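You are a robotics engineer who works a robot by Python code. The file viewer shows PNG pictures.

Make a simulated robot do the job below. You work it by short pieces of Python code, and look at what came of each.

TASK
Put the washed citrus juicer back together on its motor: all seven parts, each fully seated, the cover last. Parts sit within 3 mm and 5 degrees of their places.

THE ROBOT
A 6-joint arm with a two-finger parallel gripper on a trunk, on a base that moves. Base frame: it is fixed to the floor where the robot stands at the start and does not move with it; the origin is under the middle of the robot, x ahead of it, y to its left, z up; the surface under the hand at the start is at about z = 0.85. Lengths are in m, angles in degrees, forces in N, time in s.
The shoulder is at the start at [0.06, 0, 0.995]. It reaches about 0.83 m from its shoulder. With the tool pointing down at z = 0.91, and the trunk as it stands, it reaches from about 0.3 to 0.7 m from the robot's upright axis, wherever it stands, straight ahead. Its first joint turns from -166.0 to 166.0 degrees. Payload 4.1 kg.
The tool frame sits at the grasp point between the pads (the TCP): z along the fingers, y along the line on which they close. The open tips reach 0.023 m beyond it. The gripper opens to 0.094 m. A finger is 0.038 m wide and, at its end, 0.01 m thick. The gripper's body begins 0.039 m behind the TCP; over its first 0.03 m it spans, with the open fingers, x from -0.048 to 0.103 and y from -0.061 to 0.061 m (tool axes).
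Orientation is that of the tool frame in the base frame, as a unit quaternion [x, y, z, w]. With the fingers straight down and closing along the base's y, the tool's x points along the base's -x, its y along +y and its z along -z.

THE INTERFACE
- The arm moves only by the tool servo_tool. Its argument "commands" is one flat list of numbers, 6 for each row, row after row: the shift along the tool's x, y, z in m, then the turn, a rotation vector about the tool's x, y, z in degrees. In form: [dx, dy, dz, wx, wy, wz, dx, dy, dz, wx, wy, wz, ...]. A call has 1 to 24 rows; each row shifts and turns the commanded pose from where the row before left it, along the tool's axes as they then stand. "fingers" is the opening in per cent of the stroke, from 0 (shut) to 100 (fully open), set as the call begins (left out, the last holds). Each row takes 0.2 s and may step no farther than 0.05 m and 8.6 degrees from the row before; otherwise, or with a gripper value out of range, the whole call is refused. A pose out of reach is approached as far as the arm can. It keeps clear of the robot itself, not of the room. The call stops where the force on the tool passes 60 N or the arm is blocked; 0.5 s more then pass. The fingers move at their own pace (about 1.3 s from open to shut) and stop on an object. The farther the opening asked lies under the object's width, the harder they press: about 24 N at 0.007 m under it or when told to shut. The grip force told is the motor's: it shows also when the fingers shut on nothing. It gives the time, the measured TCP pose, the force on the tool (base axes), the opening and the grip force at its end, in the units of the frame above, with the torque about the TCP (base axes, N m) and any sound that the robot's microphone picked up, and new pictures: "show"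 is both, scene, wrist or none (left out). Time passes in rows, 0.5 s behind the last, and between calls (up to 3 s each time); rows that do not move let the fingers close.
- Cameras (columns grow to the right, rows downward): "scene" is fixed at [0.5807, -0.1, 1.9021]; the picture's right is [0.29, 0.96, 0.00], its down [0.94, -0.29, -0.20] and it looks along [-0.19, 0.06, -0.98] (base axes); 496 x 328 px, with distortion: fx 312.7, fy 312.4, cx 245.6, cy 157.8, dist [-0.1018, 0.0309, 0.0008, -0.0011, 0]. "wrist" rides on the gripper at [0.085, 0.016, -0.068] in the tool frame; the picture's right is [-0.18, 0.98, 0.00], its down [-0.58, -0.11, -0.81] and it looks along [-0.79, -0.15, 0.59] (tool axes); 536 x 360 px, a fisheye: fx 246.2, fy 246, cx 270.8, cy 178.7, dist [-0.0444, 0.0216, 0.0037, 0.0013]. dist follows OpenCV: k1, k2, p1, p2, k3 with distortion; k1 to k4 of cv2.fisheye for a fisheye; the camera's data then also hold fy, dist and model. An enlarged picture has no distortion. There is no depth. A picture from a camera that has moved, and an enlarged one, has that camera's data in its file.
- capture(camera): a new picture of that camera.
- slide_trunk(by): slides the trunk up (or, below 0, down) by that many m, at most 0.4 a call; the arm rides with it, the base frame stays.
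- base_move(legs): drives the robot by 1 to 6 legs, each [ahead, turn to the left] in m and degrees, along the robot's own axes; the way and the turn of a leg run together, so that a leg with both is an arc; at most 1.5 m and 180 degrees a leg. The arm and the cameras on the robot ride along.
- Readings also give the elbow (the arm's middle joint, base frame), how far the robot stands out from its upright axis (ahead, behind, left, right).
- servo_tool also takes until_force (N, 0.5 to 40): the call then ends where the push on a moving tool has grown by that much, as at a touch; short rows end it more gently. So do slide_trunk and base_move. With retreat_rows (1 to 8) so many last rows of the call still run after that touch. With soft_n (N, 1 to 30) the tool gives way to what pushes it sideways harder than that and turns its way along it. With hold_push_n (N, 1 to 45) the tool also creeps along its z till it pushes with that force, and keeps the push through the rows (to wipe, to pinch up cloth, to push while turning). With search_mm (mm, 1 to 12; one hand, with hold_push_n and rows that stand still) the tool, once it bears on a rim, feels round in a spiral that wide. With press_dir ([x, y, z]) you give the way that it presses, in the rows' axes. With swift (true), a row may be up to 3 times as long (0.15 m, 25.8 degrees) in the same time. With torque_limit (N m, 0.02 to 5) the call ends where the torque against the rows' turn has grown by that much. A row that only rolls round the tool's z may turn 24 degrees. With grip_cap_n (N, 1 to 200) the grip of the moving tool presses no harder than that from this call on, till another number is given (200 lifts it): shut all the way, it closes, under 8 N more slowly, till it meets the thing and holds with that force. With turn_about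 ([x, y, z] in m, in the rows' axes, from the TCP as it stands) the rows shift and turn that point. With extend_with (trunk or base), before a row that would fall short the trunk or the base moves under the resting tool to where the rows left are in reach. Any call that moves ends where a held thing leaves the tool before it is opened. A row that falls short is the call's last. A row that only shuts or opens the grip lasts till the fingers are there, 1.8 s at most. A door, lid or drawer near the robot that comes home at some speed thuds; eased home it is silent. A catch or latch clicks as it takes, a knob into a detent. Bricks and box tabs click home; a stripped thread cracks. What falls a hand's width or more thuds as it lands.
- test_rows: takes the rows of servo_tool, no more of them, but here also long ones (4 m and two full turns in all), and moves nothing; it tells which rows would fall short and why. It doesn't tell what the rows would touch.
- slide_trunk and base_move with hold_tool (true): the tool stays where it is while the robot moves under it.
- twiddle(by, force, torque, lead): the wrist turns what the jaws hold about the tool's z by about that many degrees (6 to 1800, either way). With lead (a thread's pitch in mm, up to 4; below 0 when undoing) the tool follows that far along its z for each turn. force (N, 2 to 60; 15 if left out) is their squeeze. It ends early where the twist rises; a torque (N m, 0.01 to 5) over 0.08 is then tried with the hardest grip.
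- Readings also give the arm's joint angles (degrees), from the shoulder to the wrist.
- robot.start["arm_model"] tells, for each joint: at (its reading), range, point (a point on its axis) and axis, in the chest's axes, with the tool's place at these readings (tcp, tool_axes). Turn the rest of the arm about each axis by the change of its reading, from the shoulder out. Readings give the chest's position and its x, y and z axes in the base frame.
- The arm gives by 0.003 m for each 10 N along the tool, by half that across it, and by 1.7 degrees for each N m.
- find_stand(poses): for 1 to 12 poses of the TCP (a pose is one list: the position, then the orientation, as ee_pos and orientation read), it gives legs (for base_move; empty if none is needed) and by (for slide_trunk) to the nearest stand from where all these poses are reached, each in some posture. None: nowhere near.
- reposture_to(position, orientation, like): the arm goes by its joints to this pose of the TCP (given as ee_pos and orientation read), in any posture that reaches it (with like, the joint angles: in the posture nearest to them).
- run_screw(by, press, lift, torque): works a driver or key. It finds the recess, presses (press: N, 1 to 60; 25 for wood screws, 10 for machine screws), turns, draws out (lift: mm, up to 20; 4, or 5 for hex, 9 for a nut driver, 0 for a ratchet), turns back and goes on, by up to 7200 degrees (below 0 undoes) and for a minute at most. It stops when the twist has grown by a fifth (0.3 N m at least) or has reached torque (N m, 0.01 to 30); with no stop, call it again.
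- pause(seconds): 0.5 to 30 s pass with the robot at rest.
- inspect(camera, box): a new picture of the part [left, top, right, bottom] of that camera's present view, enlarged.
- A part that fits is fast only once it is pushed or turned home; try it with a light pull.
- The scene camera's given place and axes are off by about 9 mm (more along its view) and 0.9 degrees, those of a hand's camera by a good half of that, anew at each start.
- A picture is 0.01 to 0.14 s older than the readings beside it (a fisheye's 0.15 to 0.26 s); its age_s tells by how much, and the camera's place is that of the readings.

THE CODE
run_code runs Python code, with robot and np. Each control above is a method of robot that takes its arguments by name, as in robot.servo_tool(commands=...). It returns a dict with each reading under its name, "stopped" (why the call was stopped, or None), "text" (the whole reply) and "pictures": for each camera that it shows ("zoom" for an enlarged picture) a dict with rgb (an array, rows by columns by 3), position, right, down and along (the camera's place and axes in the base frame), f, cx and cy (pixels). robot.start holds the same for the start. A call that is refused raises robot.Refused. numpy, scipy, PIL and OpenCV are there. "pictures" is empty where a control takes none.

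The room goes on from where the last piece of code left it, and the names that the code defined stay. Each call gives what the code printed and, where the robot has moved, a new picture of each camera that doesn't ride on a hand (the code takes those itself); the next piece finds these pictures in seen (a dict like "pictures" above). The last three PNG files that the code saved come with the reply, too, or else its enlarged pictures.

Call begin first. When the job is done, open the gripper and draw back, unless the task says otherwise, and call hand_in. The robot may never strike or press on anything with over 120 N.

Request:
begin()

```text
The code runs in /workdir/runs/start0.
clock: 0.0
ee_pos: [0.4269, 0.0534, 1.1551]
orientation: [0.0, 1.0, 0.0, 0.001]
ft_force: [0.2, 0.3, 0.1]
torque: [0.01, -0.03, -0.02]
finger_gap: 0.0938
gripper_force: 0.0
joint angles: [-8.3, -0.7, 0.0, 92.7, 0.0, 88.0, 8.3]
elbow: [0.0891, 0.0044, 1.308]
trunk travel left (down, up): [-0.425, 0.165]
robot x, y, heading: [0.0056, -0.0005, 0.1]
stands out: [0.474, 0.255, 0.268, 0.268]
chest position: [0.0005, -0.0003, 0.9934]
chest axes: [[1.0, 0.0, 0.0], [0.0, 1.0, -0.0001], [0.0, 0.0001, 1.0]]
at 0 s; pictures: scene
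```

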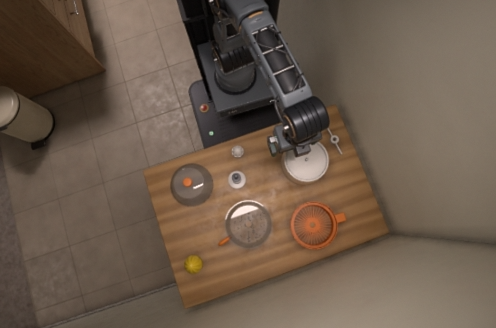

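```python
print(robot.start.keys())
print(robot.start['arm_model'])
print(robot.start['text'])
from PIL import Image
def save(p,name):
    Image.fromarray(p['rgb']).save(name)
r=robot.inspect(camera='scene',box=[140,100,400,310])
print(r['text'])
save(r['pictures']['zoom'],'a.png')
r=robot.capture(camera='wrist')
print(r['text'])
save(r['pictures']['wrist'],'b.png')
print({k:v for k,v in r['pictures']['wrist'].items() if k!='rgb'})
```

```text
dict_keys(['stopped', 'text', 'clock', 'ee_pos', 'orientation', 'ft_force', 'torque', 'finger_gap', 'gripper_force', 'joint angles', 'elbow', 'trunk travel left (down, up)', 'robot x, y, heading', 'stands out', 'chest position', 'chest axes', 'pictures', 'arm_model'])
{'at': [-8.33, -0.71, 0.0, 92.74, 0.0, 87.96, 8.35], 'range': [[-164.0, 164.0], [-84.0, 118.0], [0.0, 0.0], [2.0, 147.0], [-164.0, 164.0], [-115.0, 115.0], [-172.0, 172.0]], 'point': [[0.06, -0.0001, -0.1608], [0.06, -0.0001, 0.0001], [0.0589, -0.0002, 0.0937], [0.0921, 0.0046, 0.3127], [0.1999, 0.0204, 0.345], [0.4264, 0.0536, 0.3369], [0.4264, 0.0536, 0.2669]], 'axis': [[0.0, 0.0001, -1.0], [-0.1449, 0.9894, 0.0001], [0.0, 0.0, 0.0], [-0.1449, 0.9894, 0.0001], [0.9888, 0.1448, -0.0355], [-0.1449, 0.9894, 0.0001], [0.0001, 0.0001, -1.0]], 'slides': [False, False, False, False, False, False, False], 'tcp': [0.4264, 0.0536, 0.1599], 'tool_axes': [[-1.0, 0.0002, -0.0001], [0.0002, 1.0, 0.0001], [0.0001, 0.0001, -1.0]]}
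clock: 0.0
ee_pos: [0.4269, 0.0534, 1.1551]
orientation: [0.0, 1.0, 0.0, 0.001]
ft_force: [0.2, 0.3, 0.1]
torque: [0.01, -0.03, -0.02]
finger_gap: 0.0938
gripper_force: 0.0
joint angles: [-8.3, -0.7, 0.0, 92.7, 0.0, 88.0, 8.3]
elbow: [0.0891, 0.0044, 1.308]
trunk travel left (down, up): [-0.425, 0.165]
robot x, y, heading: [0.0056, -0.0005, 0.1]
stands out: [0.474, 0.255, 0.268, 0.268]
chest position: [0.0005, -0.0003, 0.9934]
chest axes: [[1.0, 0.0, 0.0], [0.0, 1.0, -0.0001], [0.0, 0.0001, 1.0]]
1.48 times; it has an f, cx and cy of its own
taken
{'position': array([0.3419, 0.0706, 1.2223]), 'right': array([ 1.847e-01,  9.828e-01, -2.000e-04]), 'down': array([ 0.5822, -0.1092,  0.8057]), 'along': array([ 0.7919, -0.1489, -0.5923]), 'f': 246.2, 'cx': 270.8, 'cy': 178.7, 'fy': 246.0, 'dist': array([-0.0444,  0.0216,  0.0037,  0.0013]), 'model': 'fisheye', 'age_s': 0.236}
at 0 s; pictures: a.png, b.png
```

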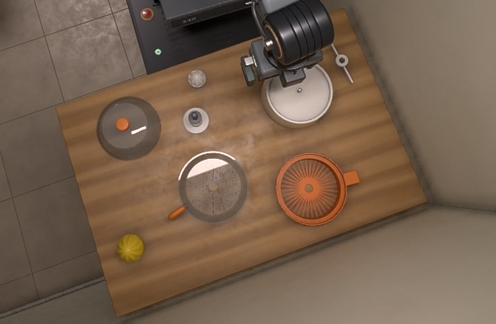

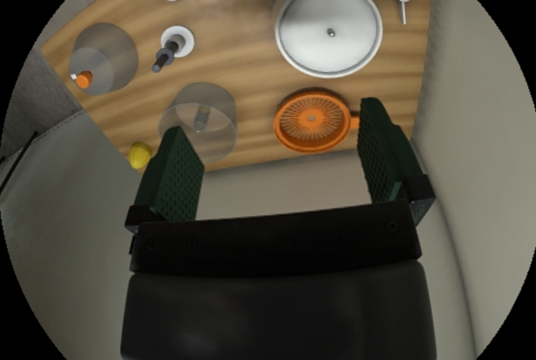

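```python
def zoom(cam,box,name=None,scale=2):
    r=robot.inspect(camera=cam,box=box)
    p=r['pictures']['zoom']
    if name:
        im=Image.fromarray(p['rgb'])
        if scale!=1: im=im.resize((im.width*scale,im.height*scale),Image.LANCZOS)
        im.save(name)
    return p
p=zoom('scene',[160,135,260,205],'a.png');print(p['rgb'].shape,{k:v for k,v in p.items() if k!='rgb'})
p=zoom('scene',[175,190,285,280],'b.png')
p=zoom('scene',[265,120,365,260],'c.png')
```

```text
(324, 496, 3) {'position': array([ 0.5807, -0.1   ,  1.9021]), 'right': array([0.2918, 0.9565, 0.    ]), 'down': array([ 0.9378, -0.2861, -0.1969]), 'along': array([-0.1883,  0.0574, -0.9804]), 'f': 1435.1, 'cx': 413.0, 'cy': 105.5, 'age_s': 0.023}
at 0 s; pictures: a.png, b.png, c.png
```

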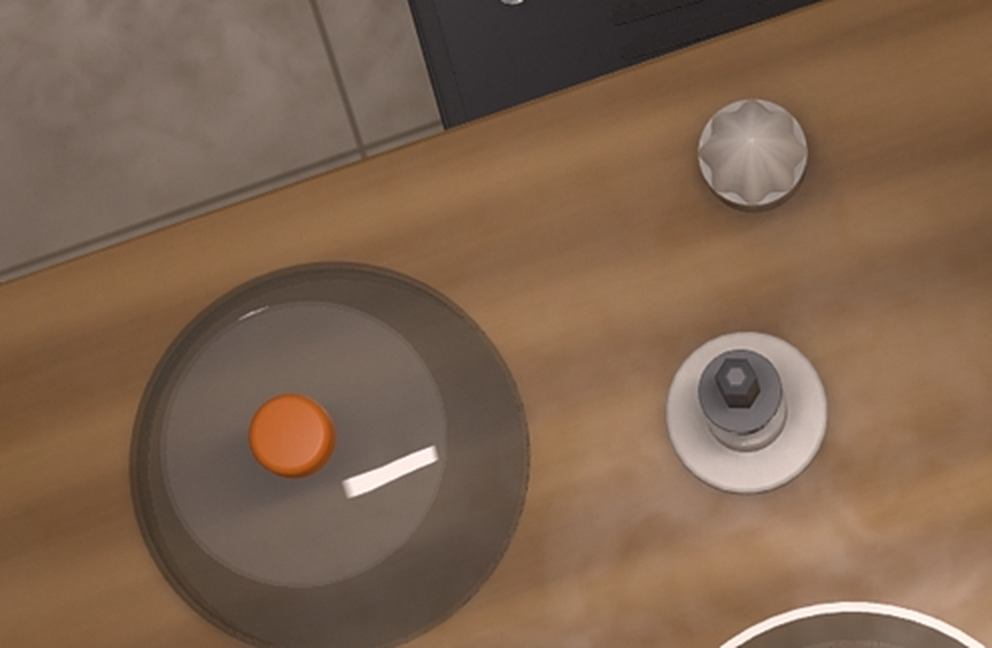

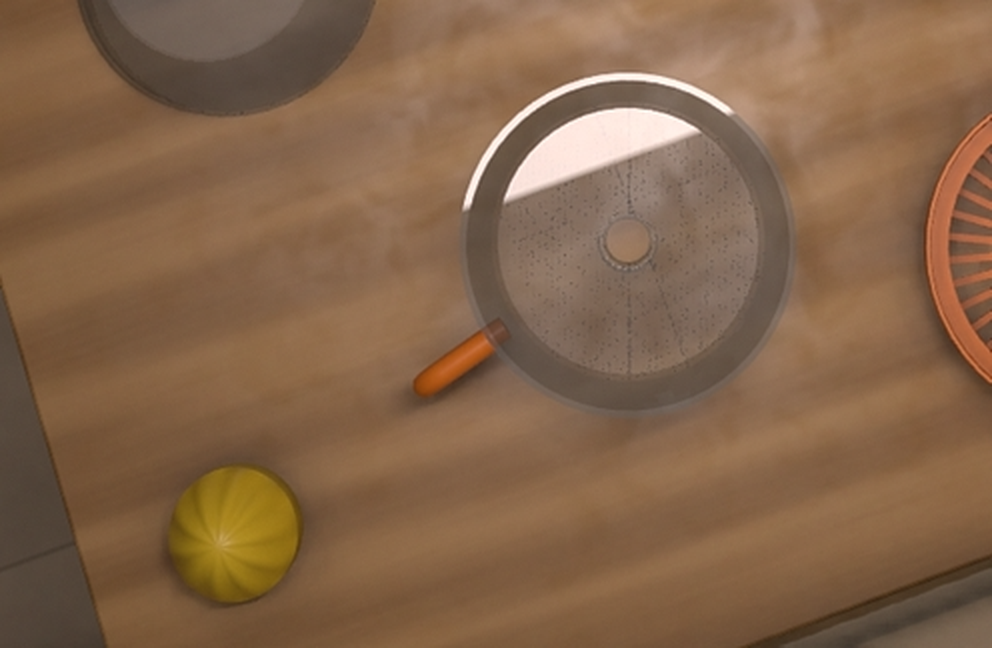

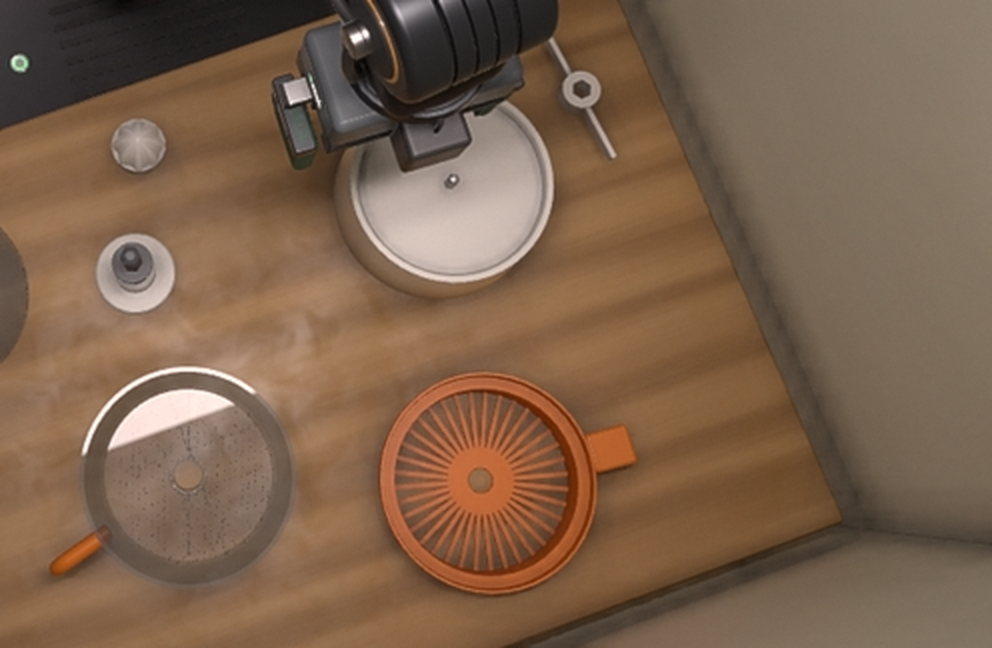

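```python
import cv2
from scipy.spatial.transform import Rotation as Rot
np.set_printoptions(precision=4,suppress=True,linewidth=150)
def ray(p,uv):
    uv=np.array(uv,float)
    f=p['f'];fy=p.get('fy',f)
    K=np.array([[f,0,p['cx']],[0,fy,p['cy']],[0,0,1]])
    if p.get('dist') is not None:
        if p.get('model')=='fisheye':
            x=(uv[0]-p['cx'])/f;y=(uv[1]-p['cy'])/fy
            td=np.hypot(x,y);t=td;k=p['dist']
            for i in range(20):
                t=td/(1+k[0]*t**2+k[1]*t**4+k[2]*t**6+k[3]*t**8)
            v=np.array([np.sin(t)*x/max(td,1e-9),np.sin(t)*y/max(td,1e-9),np.cos(t)])
        else:
            n=cv2.undistortPoints(uv.reshape(1,1,2),K,np.array(p['dist'],float)).ravel()
            v=np.array([n[0],n[1],1])
    else:
        v=np.array([(uv[0]-p['cx'])/f,(uv[1]-p['cy'])/fy,1])
    d=v[0]*np.array(p['right'])+v[1]*np.array(p['down'])+v[2]*np.array(p['along'])
    return np.array(p['position'],float),d/np.linalg.norm(d)
def onz(p,uv,z):
    o,d=ray(p,uv);return o+d*(z-o[2])/d[2]
def proj(p,X):
    X=np.atleast_2d(np.array(X,float))-np.array(p['position'])
    c=np.stack([X@np.array(p['right']),X@np.array(p['down']),X@np.array(p['along'])],1)
    f=p['f'];fy=p.get('fy',f)
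    if p.get('dist') is not None:
        k=p['dist']
        if p.get('model')=='fisheye':
            r=np.hypot(c[:,0],c[:,1]);t=np.arctan2(r,c[:,2])
            td=t*(1+k[0]*t**2+k[1]*t**4+k[2]*t**6+k[3]*t**8)
            x=td*c[:,0]/np.maximum(r,1e-9);y=td*c[:,1]/np.maximum(r,1e-9)
        else:
            x0=c[:,0]/c[:,2];y0=c[:,1]/c[:,2];r2=x0**2+y0**2
            s=1+k[0]*r2+k[1]*r2**2+k[4]*r2**3
            x=x0*s+2*k[2]*x0*y0+k[3]*(r2+2*x0**2);y=y0*s+k[2]*(r2+2*y0**2)+2*k[3]*x0*y0
    else:
        x=c[:,0]/c[:,2];y=c[:,1]/c[:,2]
    return np.stack([x*f+p['cx'],y*fy+p['cy']],1)
def tri(rays):
    A=np.zeros((3,3));b=np.zeros(3)
    for o,d in rays:
        M=np.eye(3)-np.outer(d,d);A+=M;b+=M@o
    X=np.linalg.solve(A,b)
    return X,[float(np.linalg.norm(np.cross(X-o,d))) for o,d in rays]
S0=robot.start['pictures']['scene']
print({k:v for k,v in S0.items() if k!='rgb'})
for n,uv,z in [('cover',(192,185),.85),('small',(237.5,151.5),.85),('spindle',(237,179.5),.85),('jug',(248,223),.85),('big',(194,264),.85),('strainer',(314,225.5),.85),('motor',(307,160),.91),('paddle',(335,139),.85),('c1',(144,170),.85),('c2',(185,308),.85),('c3',(389,233),.85),('c4',(338,106),.85)]:
    print(n,onz(S0,uv,z))
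```

```text
{'position': array([ 0.5807, -0.1   ,  1.9021]), 'right': array([0.2918, 0.9565, 0.    ]), 'down': array([ 0.9378, -0.2861, -0.1969]), 'along': array([-0.1883,  0.0574, -0.9804]), 'f': 312.7, 'cx': 245.6, 'cy': 157.8, 'fy': 312.4, 'dist': array([-0.1018,  0.0309,  0.0008, -0.0011,  0.    ]), 'model': 'radial', 'age_s': 0.023}
cover [ 0.4156 -0.2392  0.85  ]
small [ 0.3493 -0.0586  0.85  ]
spindle [ 0.4419 -0.0881  0.85  ]
jug [ 0.5915 -0.095   0.85  ]
big [ 0.667  -0.3017  0.85  ]
strainer [0.6643 0.112  0.85  ]
motor [0.4553 0.1466 0.91  ]
paddle [0.4057 0.2813 0.85  ]
c1 [ 0.3176 -0.385   0.85  ]
c2 [ 0.7917 -0.367   0.85  ]
c3 [0.7659 0.3476 0.85  ]
c4 [0.2936 0.3351 0.85  ]
at 0 s; pictures: none, as the robot has not moved
```

```python
ST={'r':robot.start}
def upd(r):
    if 'ee_pos' in r: ST['r']=r
    return r
def pose():
    r=ST['r'];return np.array(r['ee_pos'],float),Rot.from_quat(r['orientation']).as_matrix()
def brief(r=None):
    r=r or ST['r'];P=np.array(r['ee_pos']);R=Rot.from_quat(r['orientation']).as_matrix()
    print('t',r['clock'],'pos',P,'z',R[:,2].round(3),'x',R[:,0].round(3),'F',r['ft_force'],'T',r['torque'],'gap',r['finger_gap'],'gf',r['gripper_force'],'stop',r['stopped'])
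    ex=[l for l in r['text'].split('\n') if l.split(':')[0] not in ('clock','ee_pos','orientation','ft_force','torque','finger_gap','gripper_force','joint angles','elbow','trunk travel left (down, up)','robot x, y, heading','stands out','chest position','chest axes')]
    if ex: print('   ',ex)
R0=np.array([[-1,0,0],[0,1,0],[0,0,-1.]])
def Rz(a): return Rot.from_euler('z',a,degrees=True).as_matrix()
def Ry(a): return Rot.from_euler('y',a,degrees=True).as_matrix()
def Rx(a): return Rot.from_euler('x',a,degrees=True).as_matrix()
def ori(yaw=0,pitch=0):
    # pitch>0: fingers lean back toward the robot (camera looks more down); pitch<0: fingers point forward
    return Rz(yaw)@Ry(pitch)@R0
def rows_to(P0,Ra,P1,Rb,step=0.04,astep=7.5,nmin=1):
    rv=Rot.from_matrix(Ra.T@Rb).as_rotvec()
    n=int(max(nmin,np.ceil(np.linalg.norm(P1-P0)/step),np.ceil(np.degrees(np.linalg.norm(rv))/astep)))
    rows=[];R=Ra.copy();dR=Rot.from_rotvec(rv/n).as_matrix()
    for i in range(n):
        rows.append(list(R.T@(P1-P0)/n)+list(np.degrees(rv/n)));R=R@dR
    return rows
def flat(rows): return [float(x) for r in rows for x in r]
def goto(P,R=None,step=0.04,astep=7.5,quiet=False,test=False,**kw):
    P0,Ra=pose();R=Ra if R is None else R
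    rows=rows_to(P0,Ra,np.array(P,float),R,step,astep)
    if test:
        print(robot.test_rows(commands=flat(rows_to(P0,Ra,np.array(P,float),R,0.1,20)))['text']);return
    for i in range(0,len(rows),24):
        r=upd(robot.servo_tool(commands=flat(rows[i:i+24]),**kw))
        if r['stopped']: break
    if not quiet: brief(r)
    return r
def wr(name=None,scale=2):
    p=robot.capture(camera='wrist')['pictures']['wrist']
    if name:
        im=Image.fromarray(p['rgb']);im=im.resize((im.width*scale,im.height*scale),Image.LANCZOS);im.save(name)
    return p
print(ori(0,20))
z1=zoom('wrist',[130,10,230,85],'a.png')
z2=zoom('wrist',[260,0,420,90],'b.png')
z3=zoom('wrist',[140,70,260,170],'c.png')
```

```text
[[-0.9397  0.     -0.342 ]
 [ 0.      1.      0.    ]
 [ 0.342   0.     -0.9397]]
at 0 s; pictures: a.png, b.png, c.png
```

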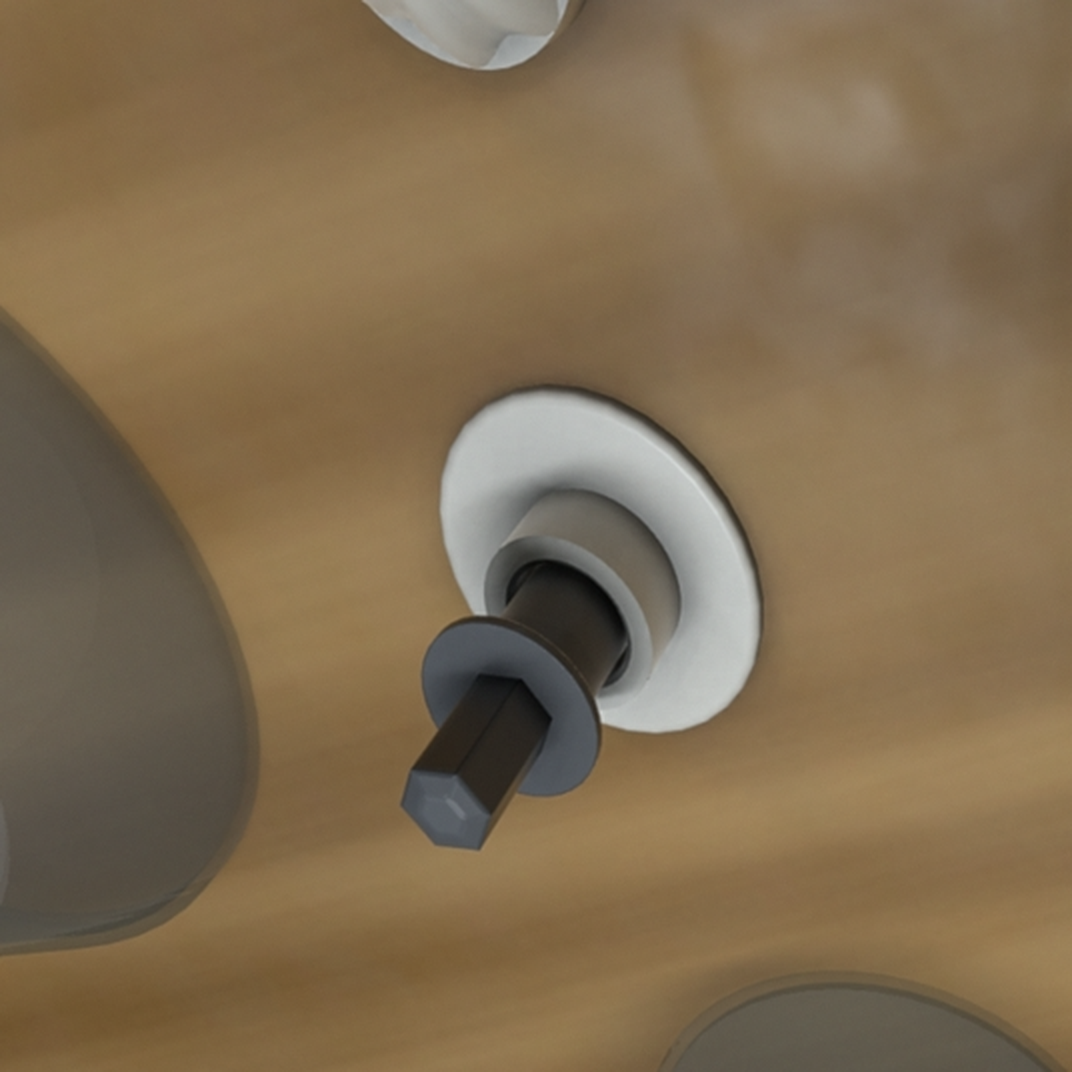

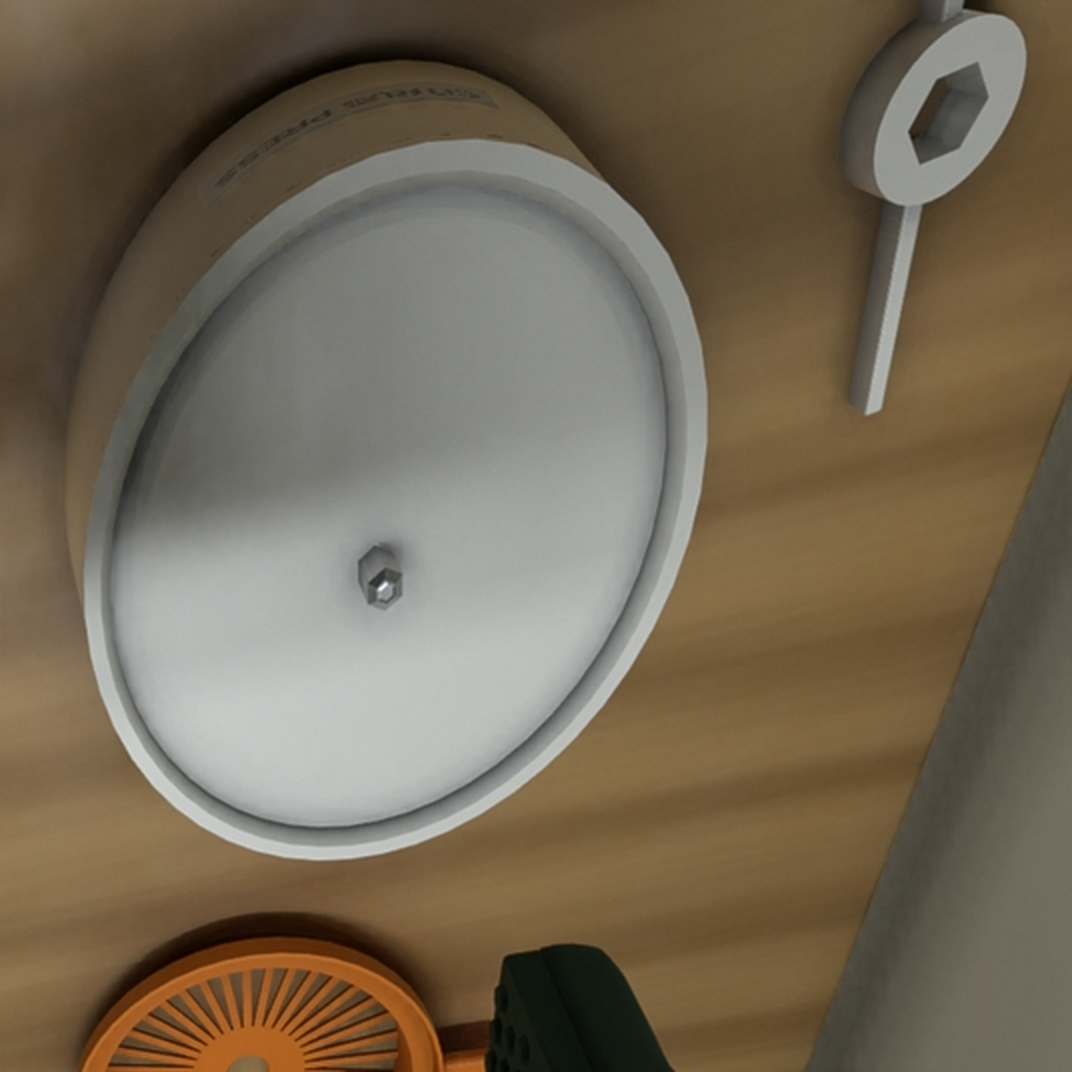

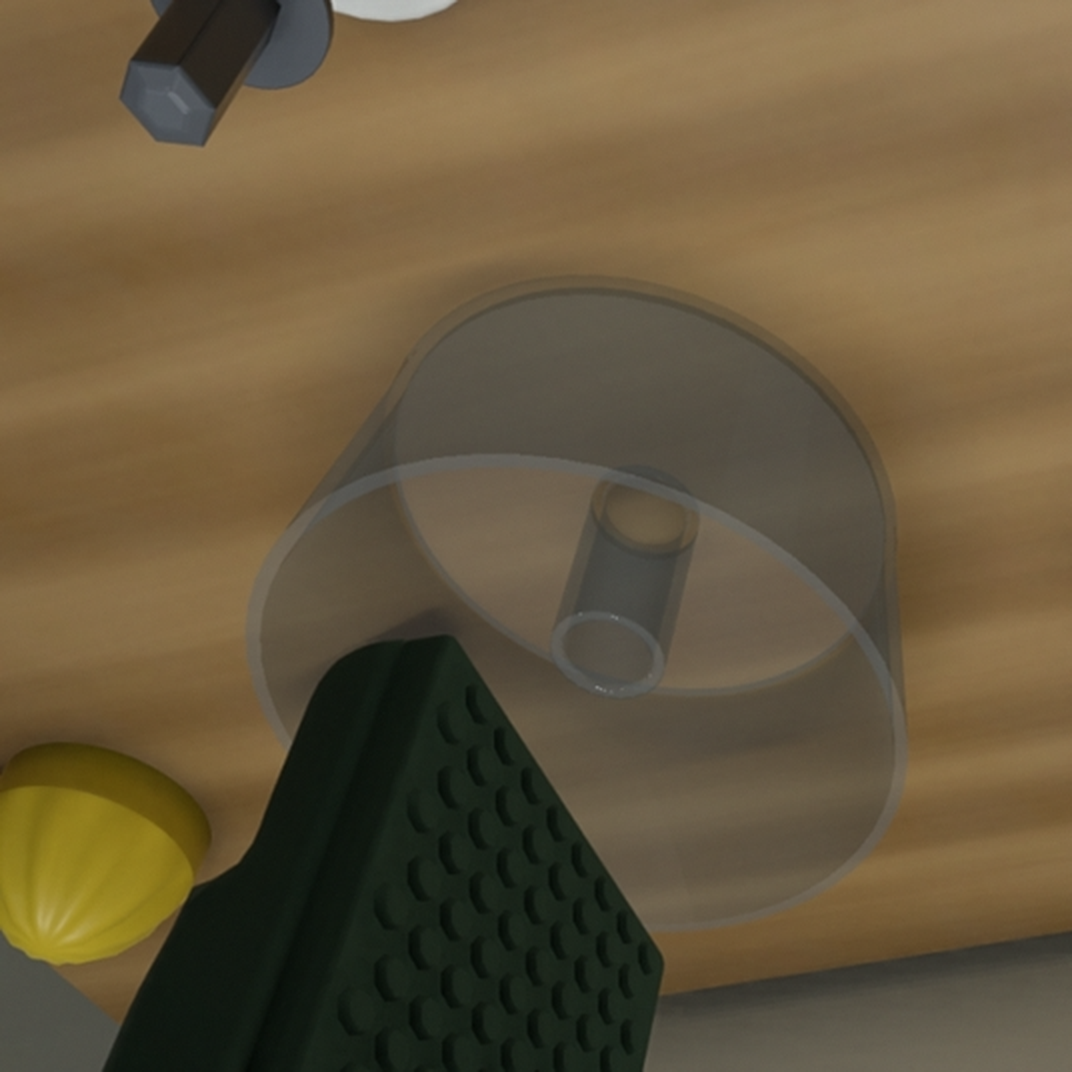

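```python
VIEWS={}
CAMT=np.array([0.085,0.016,-0.068])
def snap(key,p):
    P,R=pose();p=dict(p);p['P']=P;p['R']=R;VIEWS[key]=p;return p
for k,p in [('v0_spindle',z1),('v0_motor',z2),('v0_jug',z3)]: snap(k,p)
print({k:v for k,v in z1.items() if k!='rgb'},z1['rgb'].shape)
def look(key,X,rad,name=None,scale=2):
    # enlarged wrist picture around world point X with radius rad
    W=robot.capture(camera='wrist')['pictures']['wrist']
    X=np.array(X,float);c=proj(W,X)[0];d=np.linalg.norm(X-W['position'])
    h=max(rad/d*246,20)
    box=[int(max(0,c[0]-h)),int(max(0,c[1]-h)),int(min(536,c[0]+h)),int(min(360,c[1]+h))]
    p=zoom('wrist',box,name,scale);return snap(key,p)
r=goto([0.36,-0.12,1.12],ori(0,10))
W=snap('v1',wr('a.png'))
look('v1_spindle',[0.442,-0.088,0.90],0.07,'b.png')
look('v1_jug',[0.59,-0.095,0.89],0.12,'c.png')
```

```text
{'position': array([0.3419, 0.0706, 1.2223]), 'right': array([ 0.1847,  0.9828, -0.0002]), 'down': array([ 0.5822, -0.1092,  0.8057]), 'along': array([ 0.7919, -0.1489, -0.5923]), 'f': 828.3, 'cx': 682.8, 'cy': 846.0, 'age_s': 0.236} (536, 536, 3)
t 1.5 pos [ 0.3601 -0.1197  1.1178] z [-0.171  0.002 -0.985] x [-0.985  0.002  0.171] F [0.4, 0.2, -0.1] T [0.0, -0.01, 0.0] gap 0.0938 gf 0.1 stop None
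    ["joints allow a turn about the tool's z of: [190.0, -150.0]"]
at 2 s; pictures: scene, a.png, b.png, c.png
```

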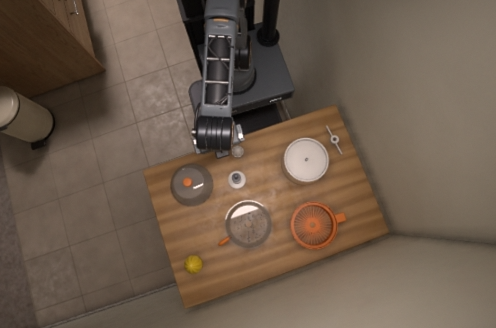

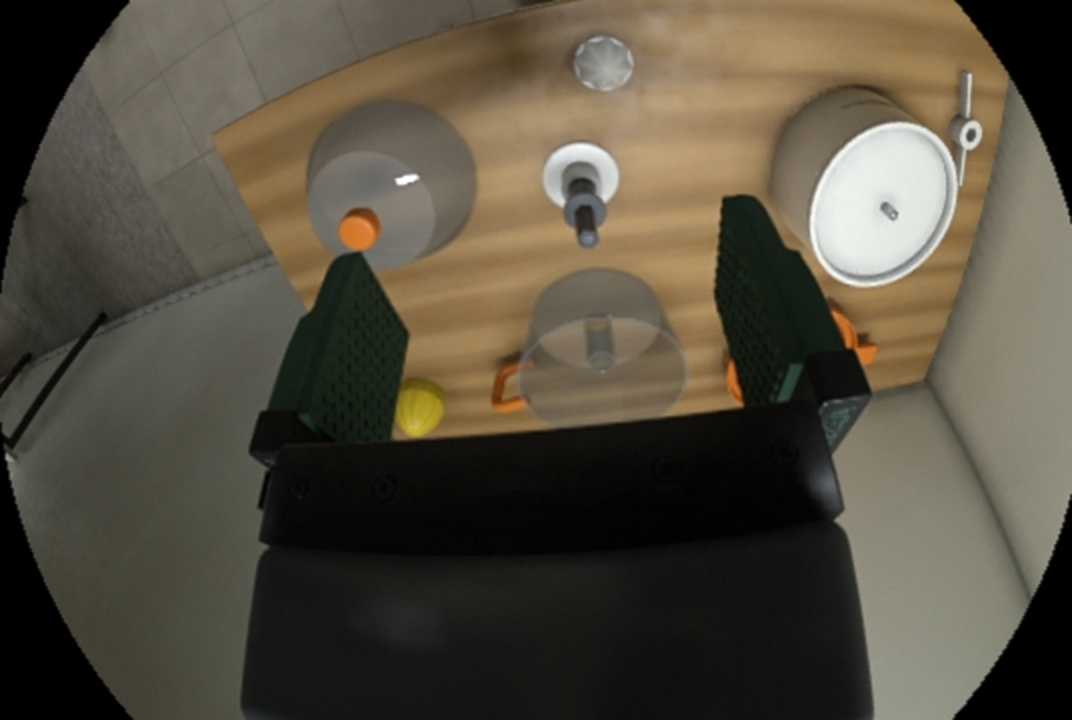

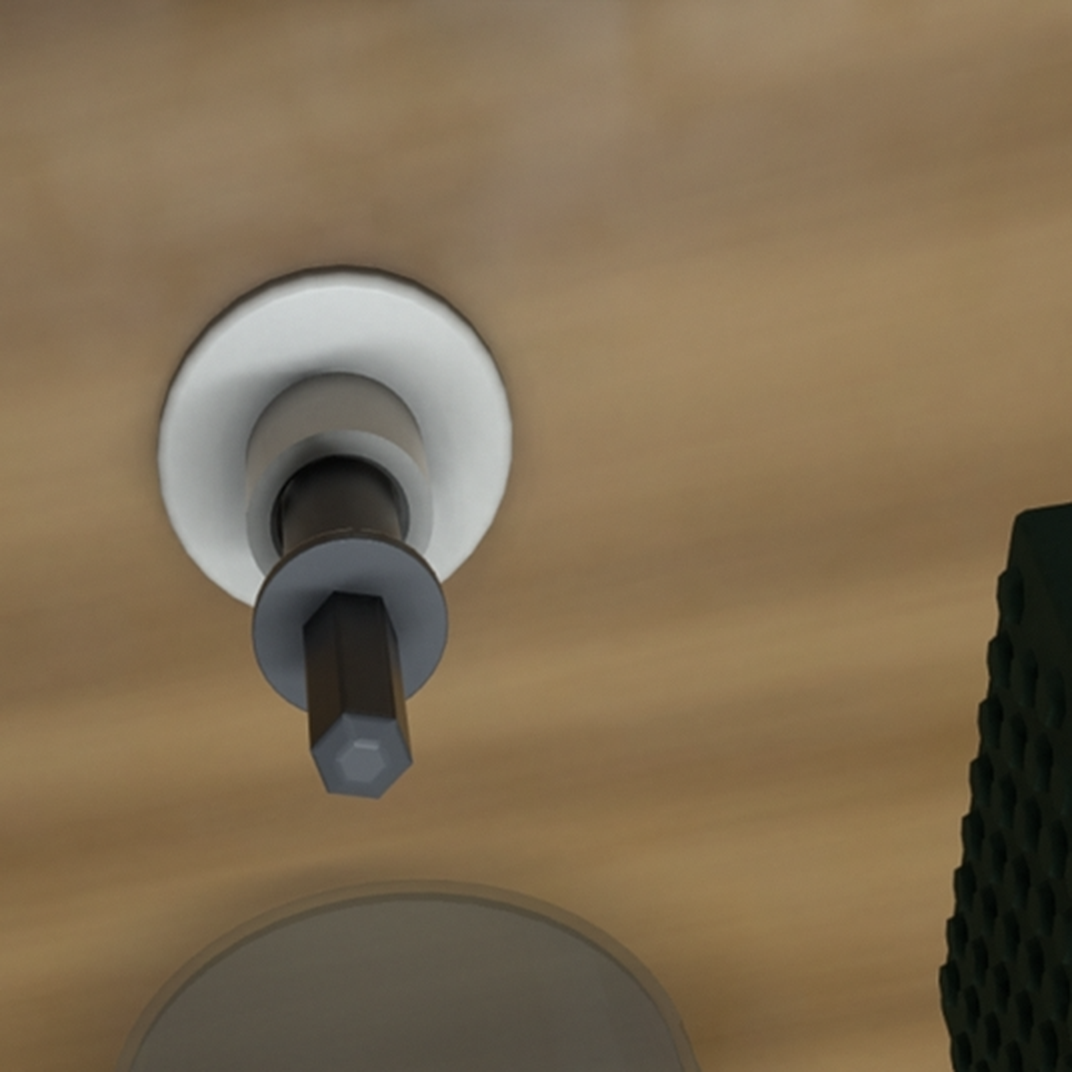

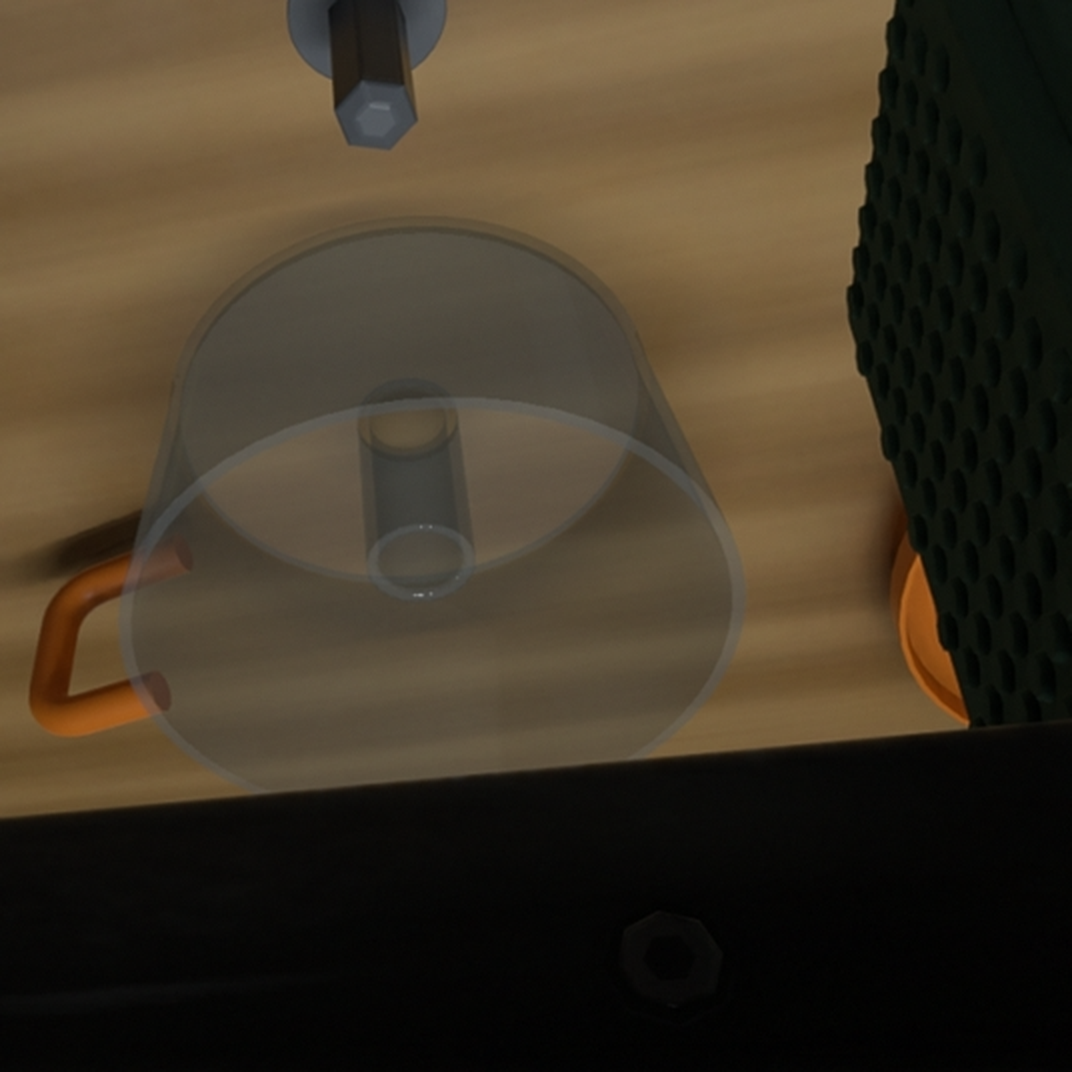

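```python
look('v1_motor',[0.455,0.147,0.90],0.11,'a.png')
look('v1_cover',[0.416,-0.239,0.89],0.11,'b.png')
p=zoom('scene',[278,118,358,188],'c.png');VIEWS['s_motor']=p
look('v1_small',[0.349,-0.0586,0.87],0.04)
look('v1_paddle',[0.406,0.281,0.86],0.07)
```

```text
at 2 s; pictures: a.png, b.png, c.png
```

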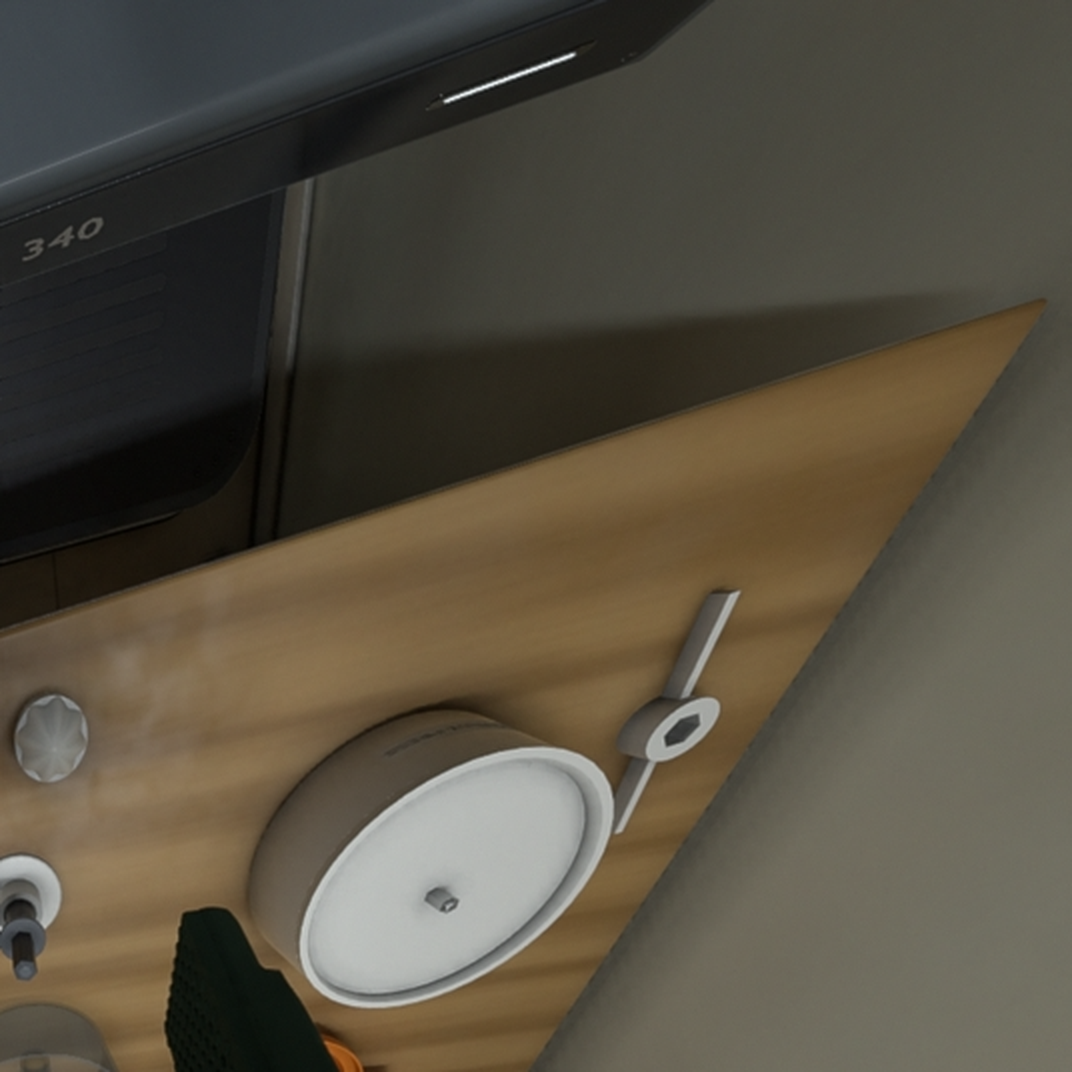

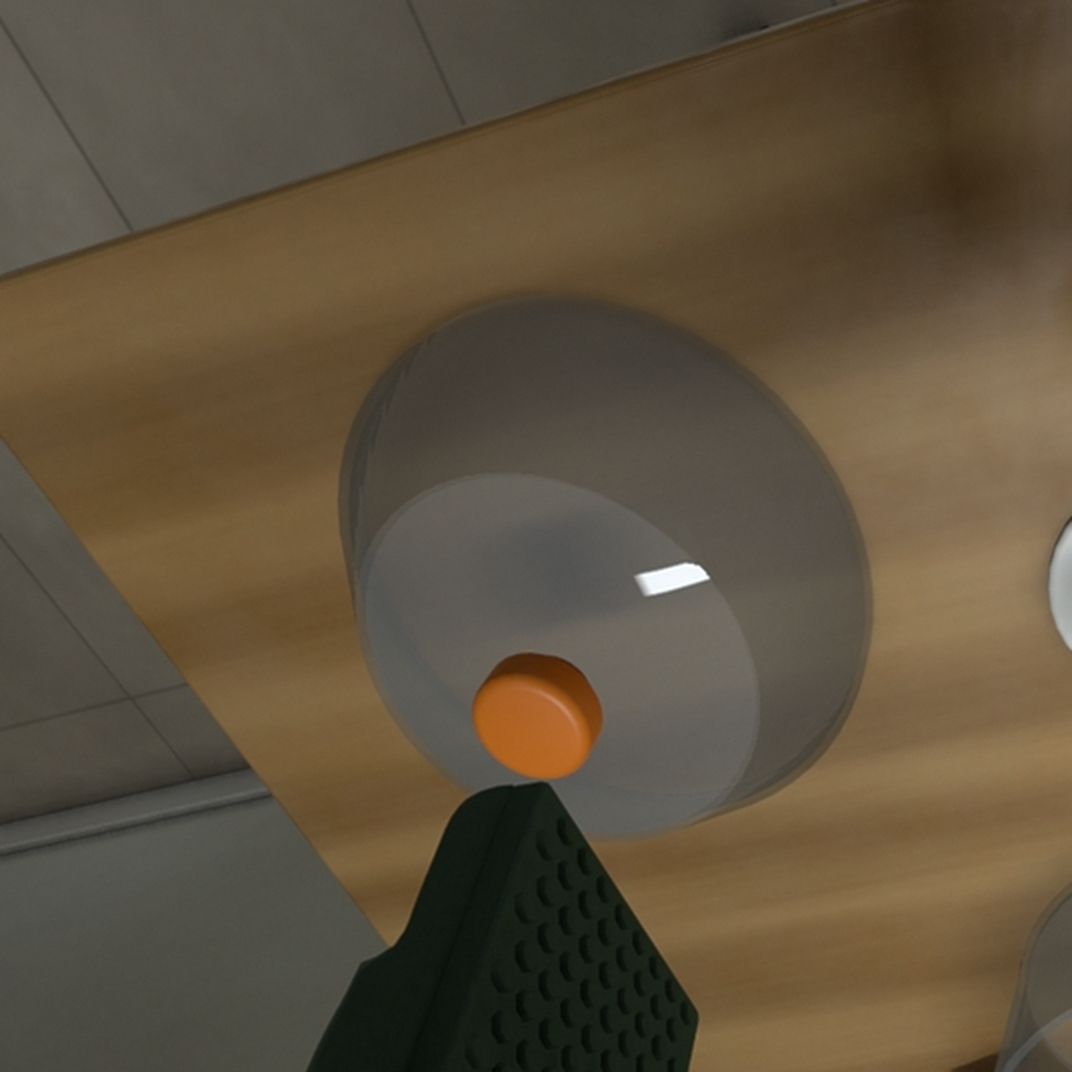

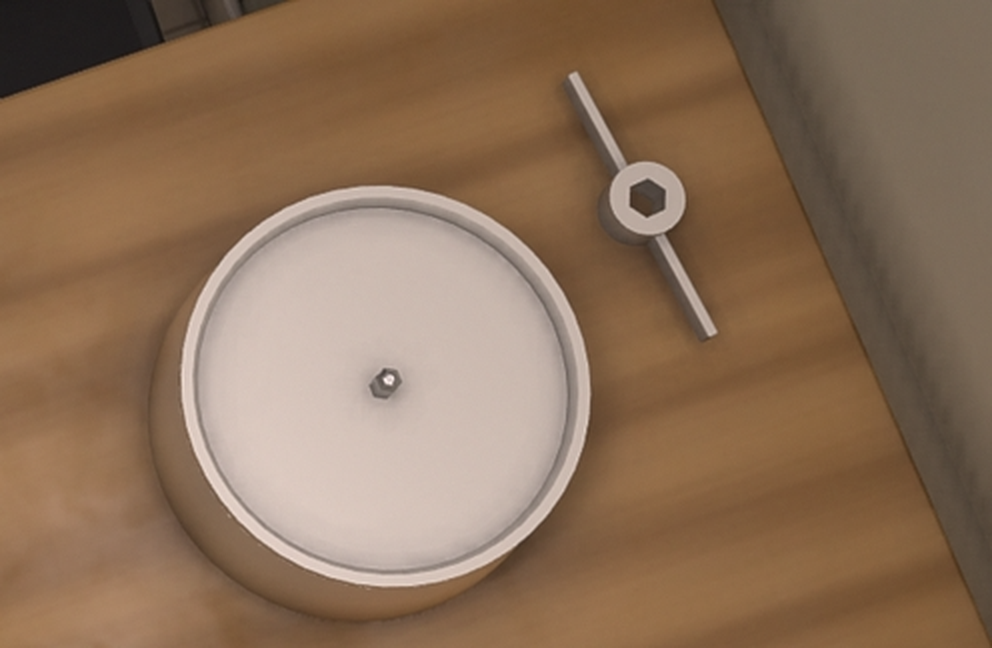

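```python
def aimpose(X,yaw,pitch,dist):
    R=ori(yaw,pitch)
    v=CAMT+dist*np.array([-0.66,-0.126,0.738])
    return np.array(X)-R@v,R
Xs,e=tri([ray(VIEWS['v0_spindle'],(446/2,808/2)),ray(VIEWS['v1_spindle'],(361/2,762/2))]);print('spindle tip',Xs,e)
Xm,e=tri([ray(VIEWS['v0_motor'],(386/2,592/2)),ray(VIEWS['v1_motor'],(451/2,905/2))]);print('stub tip',Xm,e)
Xk,e=tri([ray(VIEWS['v1_cover'],(530/2,733/2)),ray(S0,(188,182))]);print('knob',Xk,e)
for y,pt in [(70,0),(-70,0),(0,-25)]:
    P,R=aimpose(Xs-[0,0,0.02],y,pt,0.24);print(P);goto(P,R,test=True)
```

```text
spindle tip [ 0.4486 -0.1105  0.9297] [0.0016818845657353449, 0.0016818845657355461]
stub tip [0.4603 0.1311 0.9081] [0.002953406319392121, 0.002953406319392015]
knob [ 0.4117 -0.2443  0.9398] [0.008982332920689756, 0.008982332920689791]
[ 0.4101 -0.1746  1.0188]
every row is in reach
[ 0.4369 -0.0367  1.0188]
every row is in reach
[ 0.336  -0.0963  0.9776]
every row is in reach
at 2 s; pictures: scene
```

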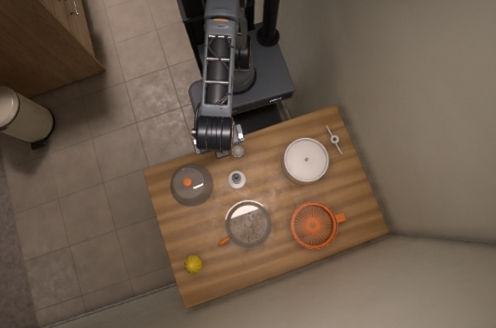

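```python
for i,(y,pt,d) in enumerate([(80,0,0.25),(0,0,0.25),(-80,0,0.25)]):
    P,R=aimpose(Xs-[0,0,0.02],y,pt,d)
    goto(P,R);upd(robot.pause(seconds=0.5));brief()
    snap('w%d'%i,wr())
    look('w%d_spindle'%i,Xs-[0,0,0.04],0.06,'abc'[i]+'.png')
```

```text
t 4.1 pos [ 0.4196 -0.1875  1.0286] z [-0.    -0.003 -1.   ] x [-0.173 -0.985  0.003] F [1.1, -0.5, -0.4] T [-0.02, -0.01, 0.0] gap 0.0938 gf 0.1 stop None
    ["joints allow a turn about the tool's z of: [280.0, -60.0]"]
t 4.6 pos [ 0.4197 -0.1874  1.0286] z [-0.002 -0.004 -1.   ] x [-0.173 -0.985  0.004] F [0.3, 0.0, 1.2] T [-0.02, -0.02, -0.02] gap 0.0938 gf 0.0 stop None
    ['mean force: [-0.03, 0.19, 0.09]']
t 7.3 pos [ 0.3667 -0.0944  1.0242] z [ 0.    -0.002 -1.   ] x [-1.    -0.002  0.   ] F [-0.8, 0.8, -0.6] T [0.02, -0.01, 0.01] gap 0.0938 gf 0.0 stop None
    ["joints allow a turn about the tool's z of: [190.0, -150.0]"]
t 7.8 pos [ 0.3667 -0.0945  1.0241] z [ 0.    -0.002 -1.   ] x [-1.    -0.004  0.   ] F [0.2, 0.0, -0.6] T [0.01, -0.02, 0.0] gap 0.0938 gf 0.1 stop None
    ['mean force: [0.1, 0.16, 0.25]']
t 10.4 pos [ 0.4503 -0.0293  1.029 ] z [-0.004 -0.002 -1.   ] x [-0.168  0.986 -0.001] F [-0.6, -0.8, 0.2] T [0.0, -0.03, 0.0] gap 0.0938 gf 0.1 stop None
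    ["joints allow a turn about the tool's z of: [90.0, -240.0]"]
t 10.9 pos [ 0.45   -0.0293  1.0289] z [-0.004  0.001 -1.   ] x [-0.17   0.985  0.002] F [-0.1, 0.3, -0.2] T [-0.01, -0.02, -0.02] gap 0.0938 gf 0.0 stop None
    ['mean force: [-0.01, -0.35, -0.2]']
at 11 s; pictures: scene, a.png, b.png, c.png
```

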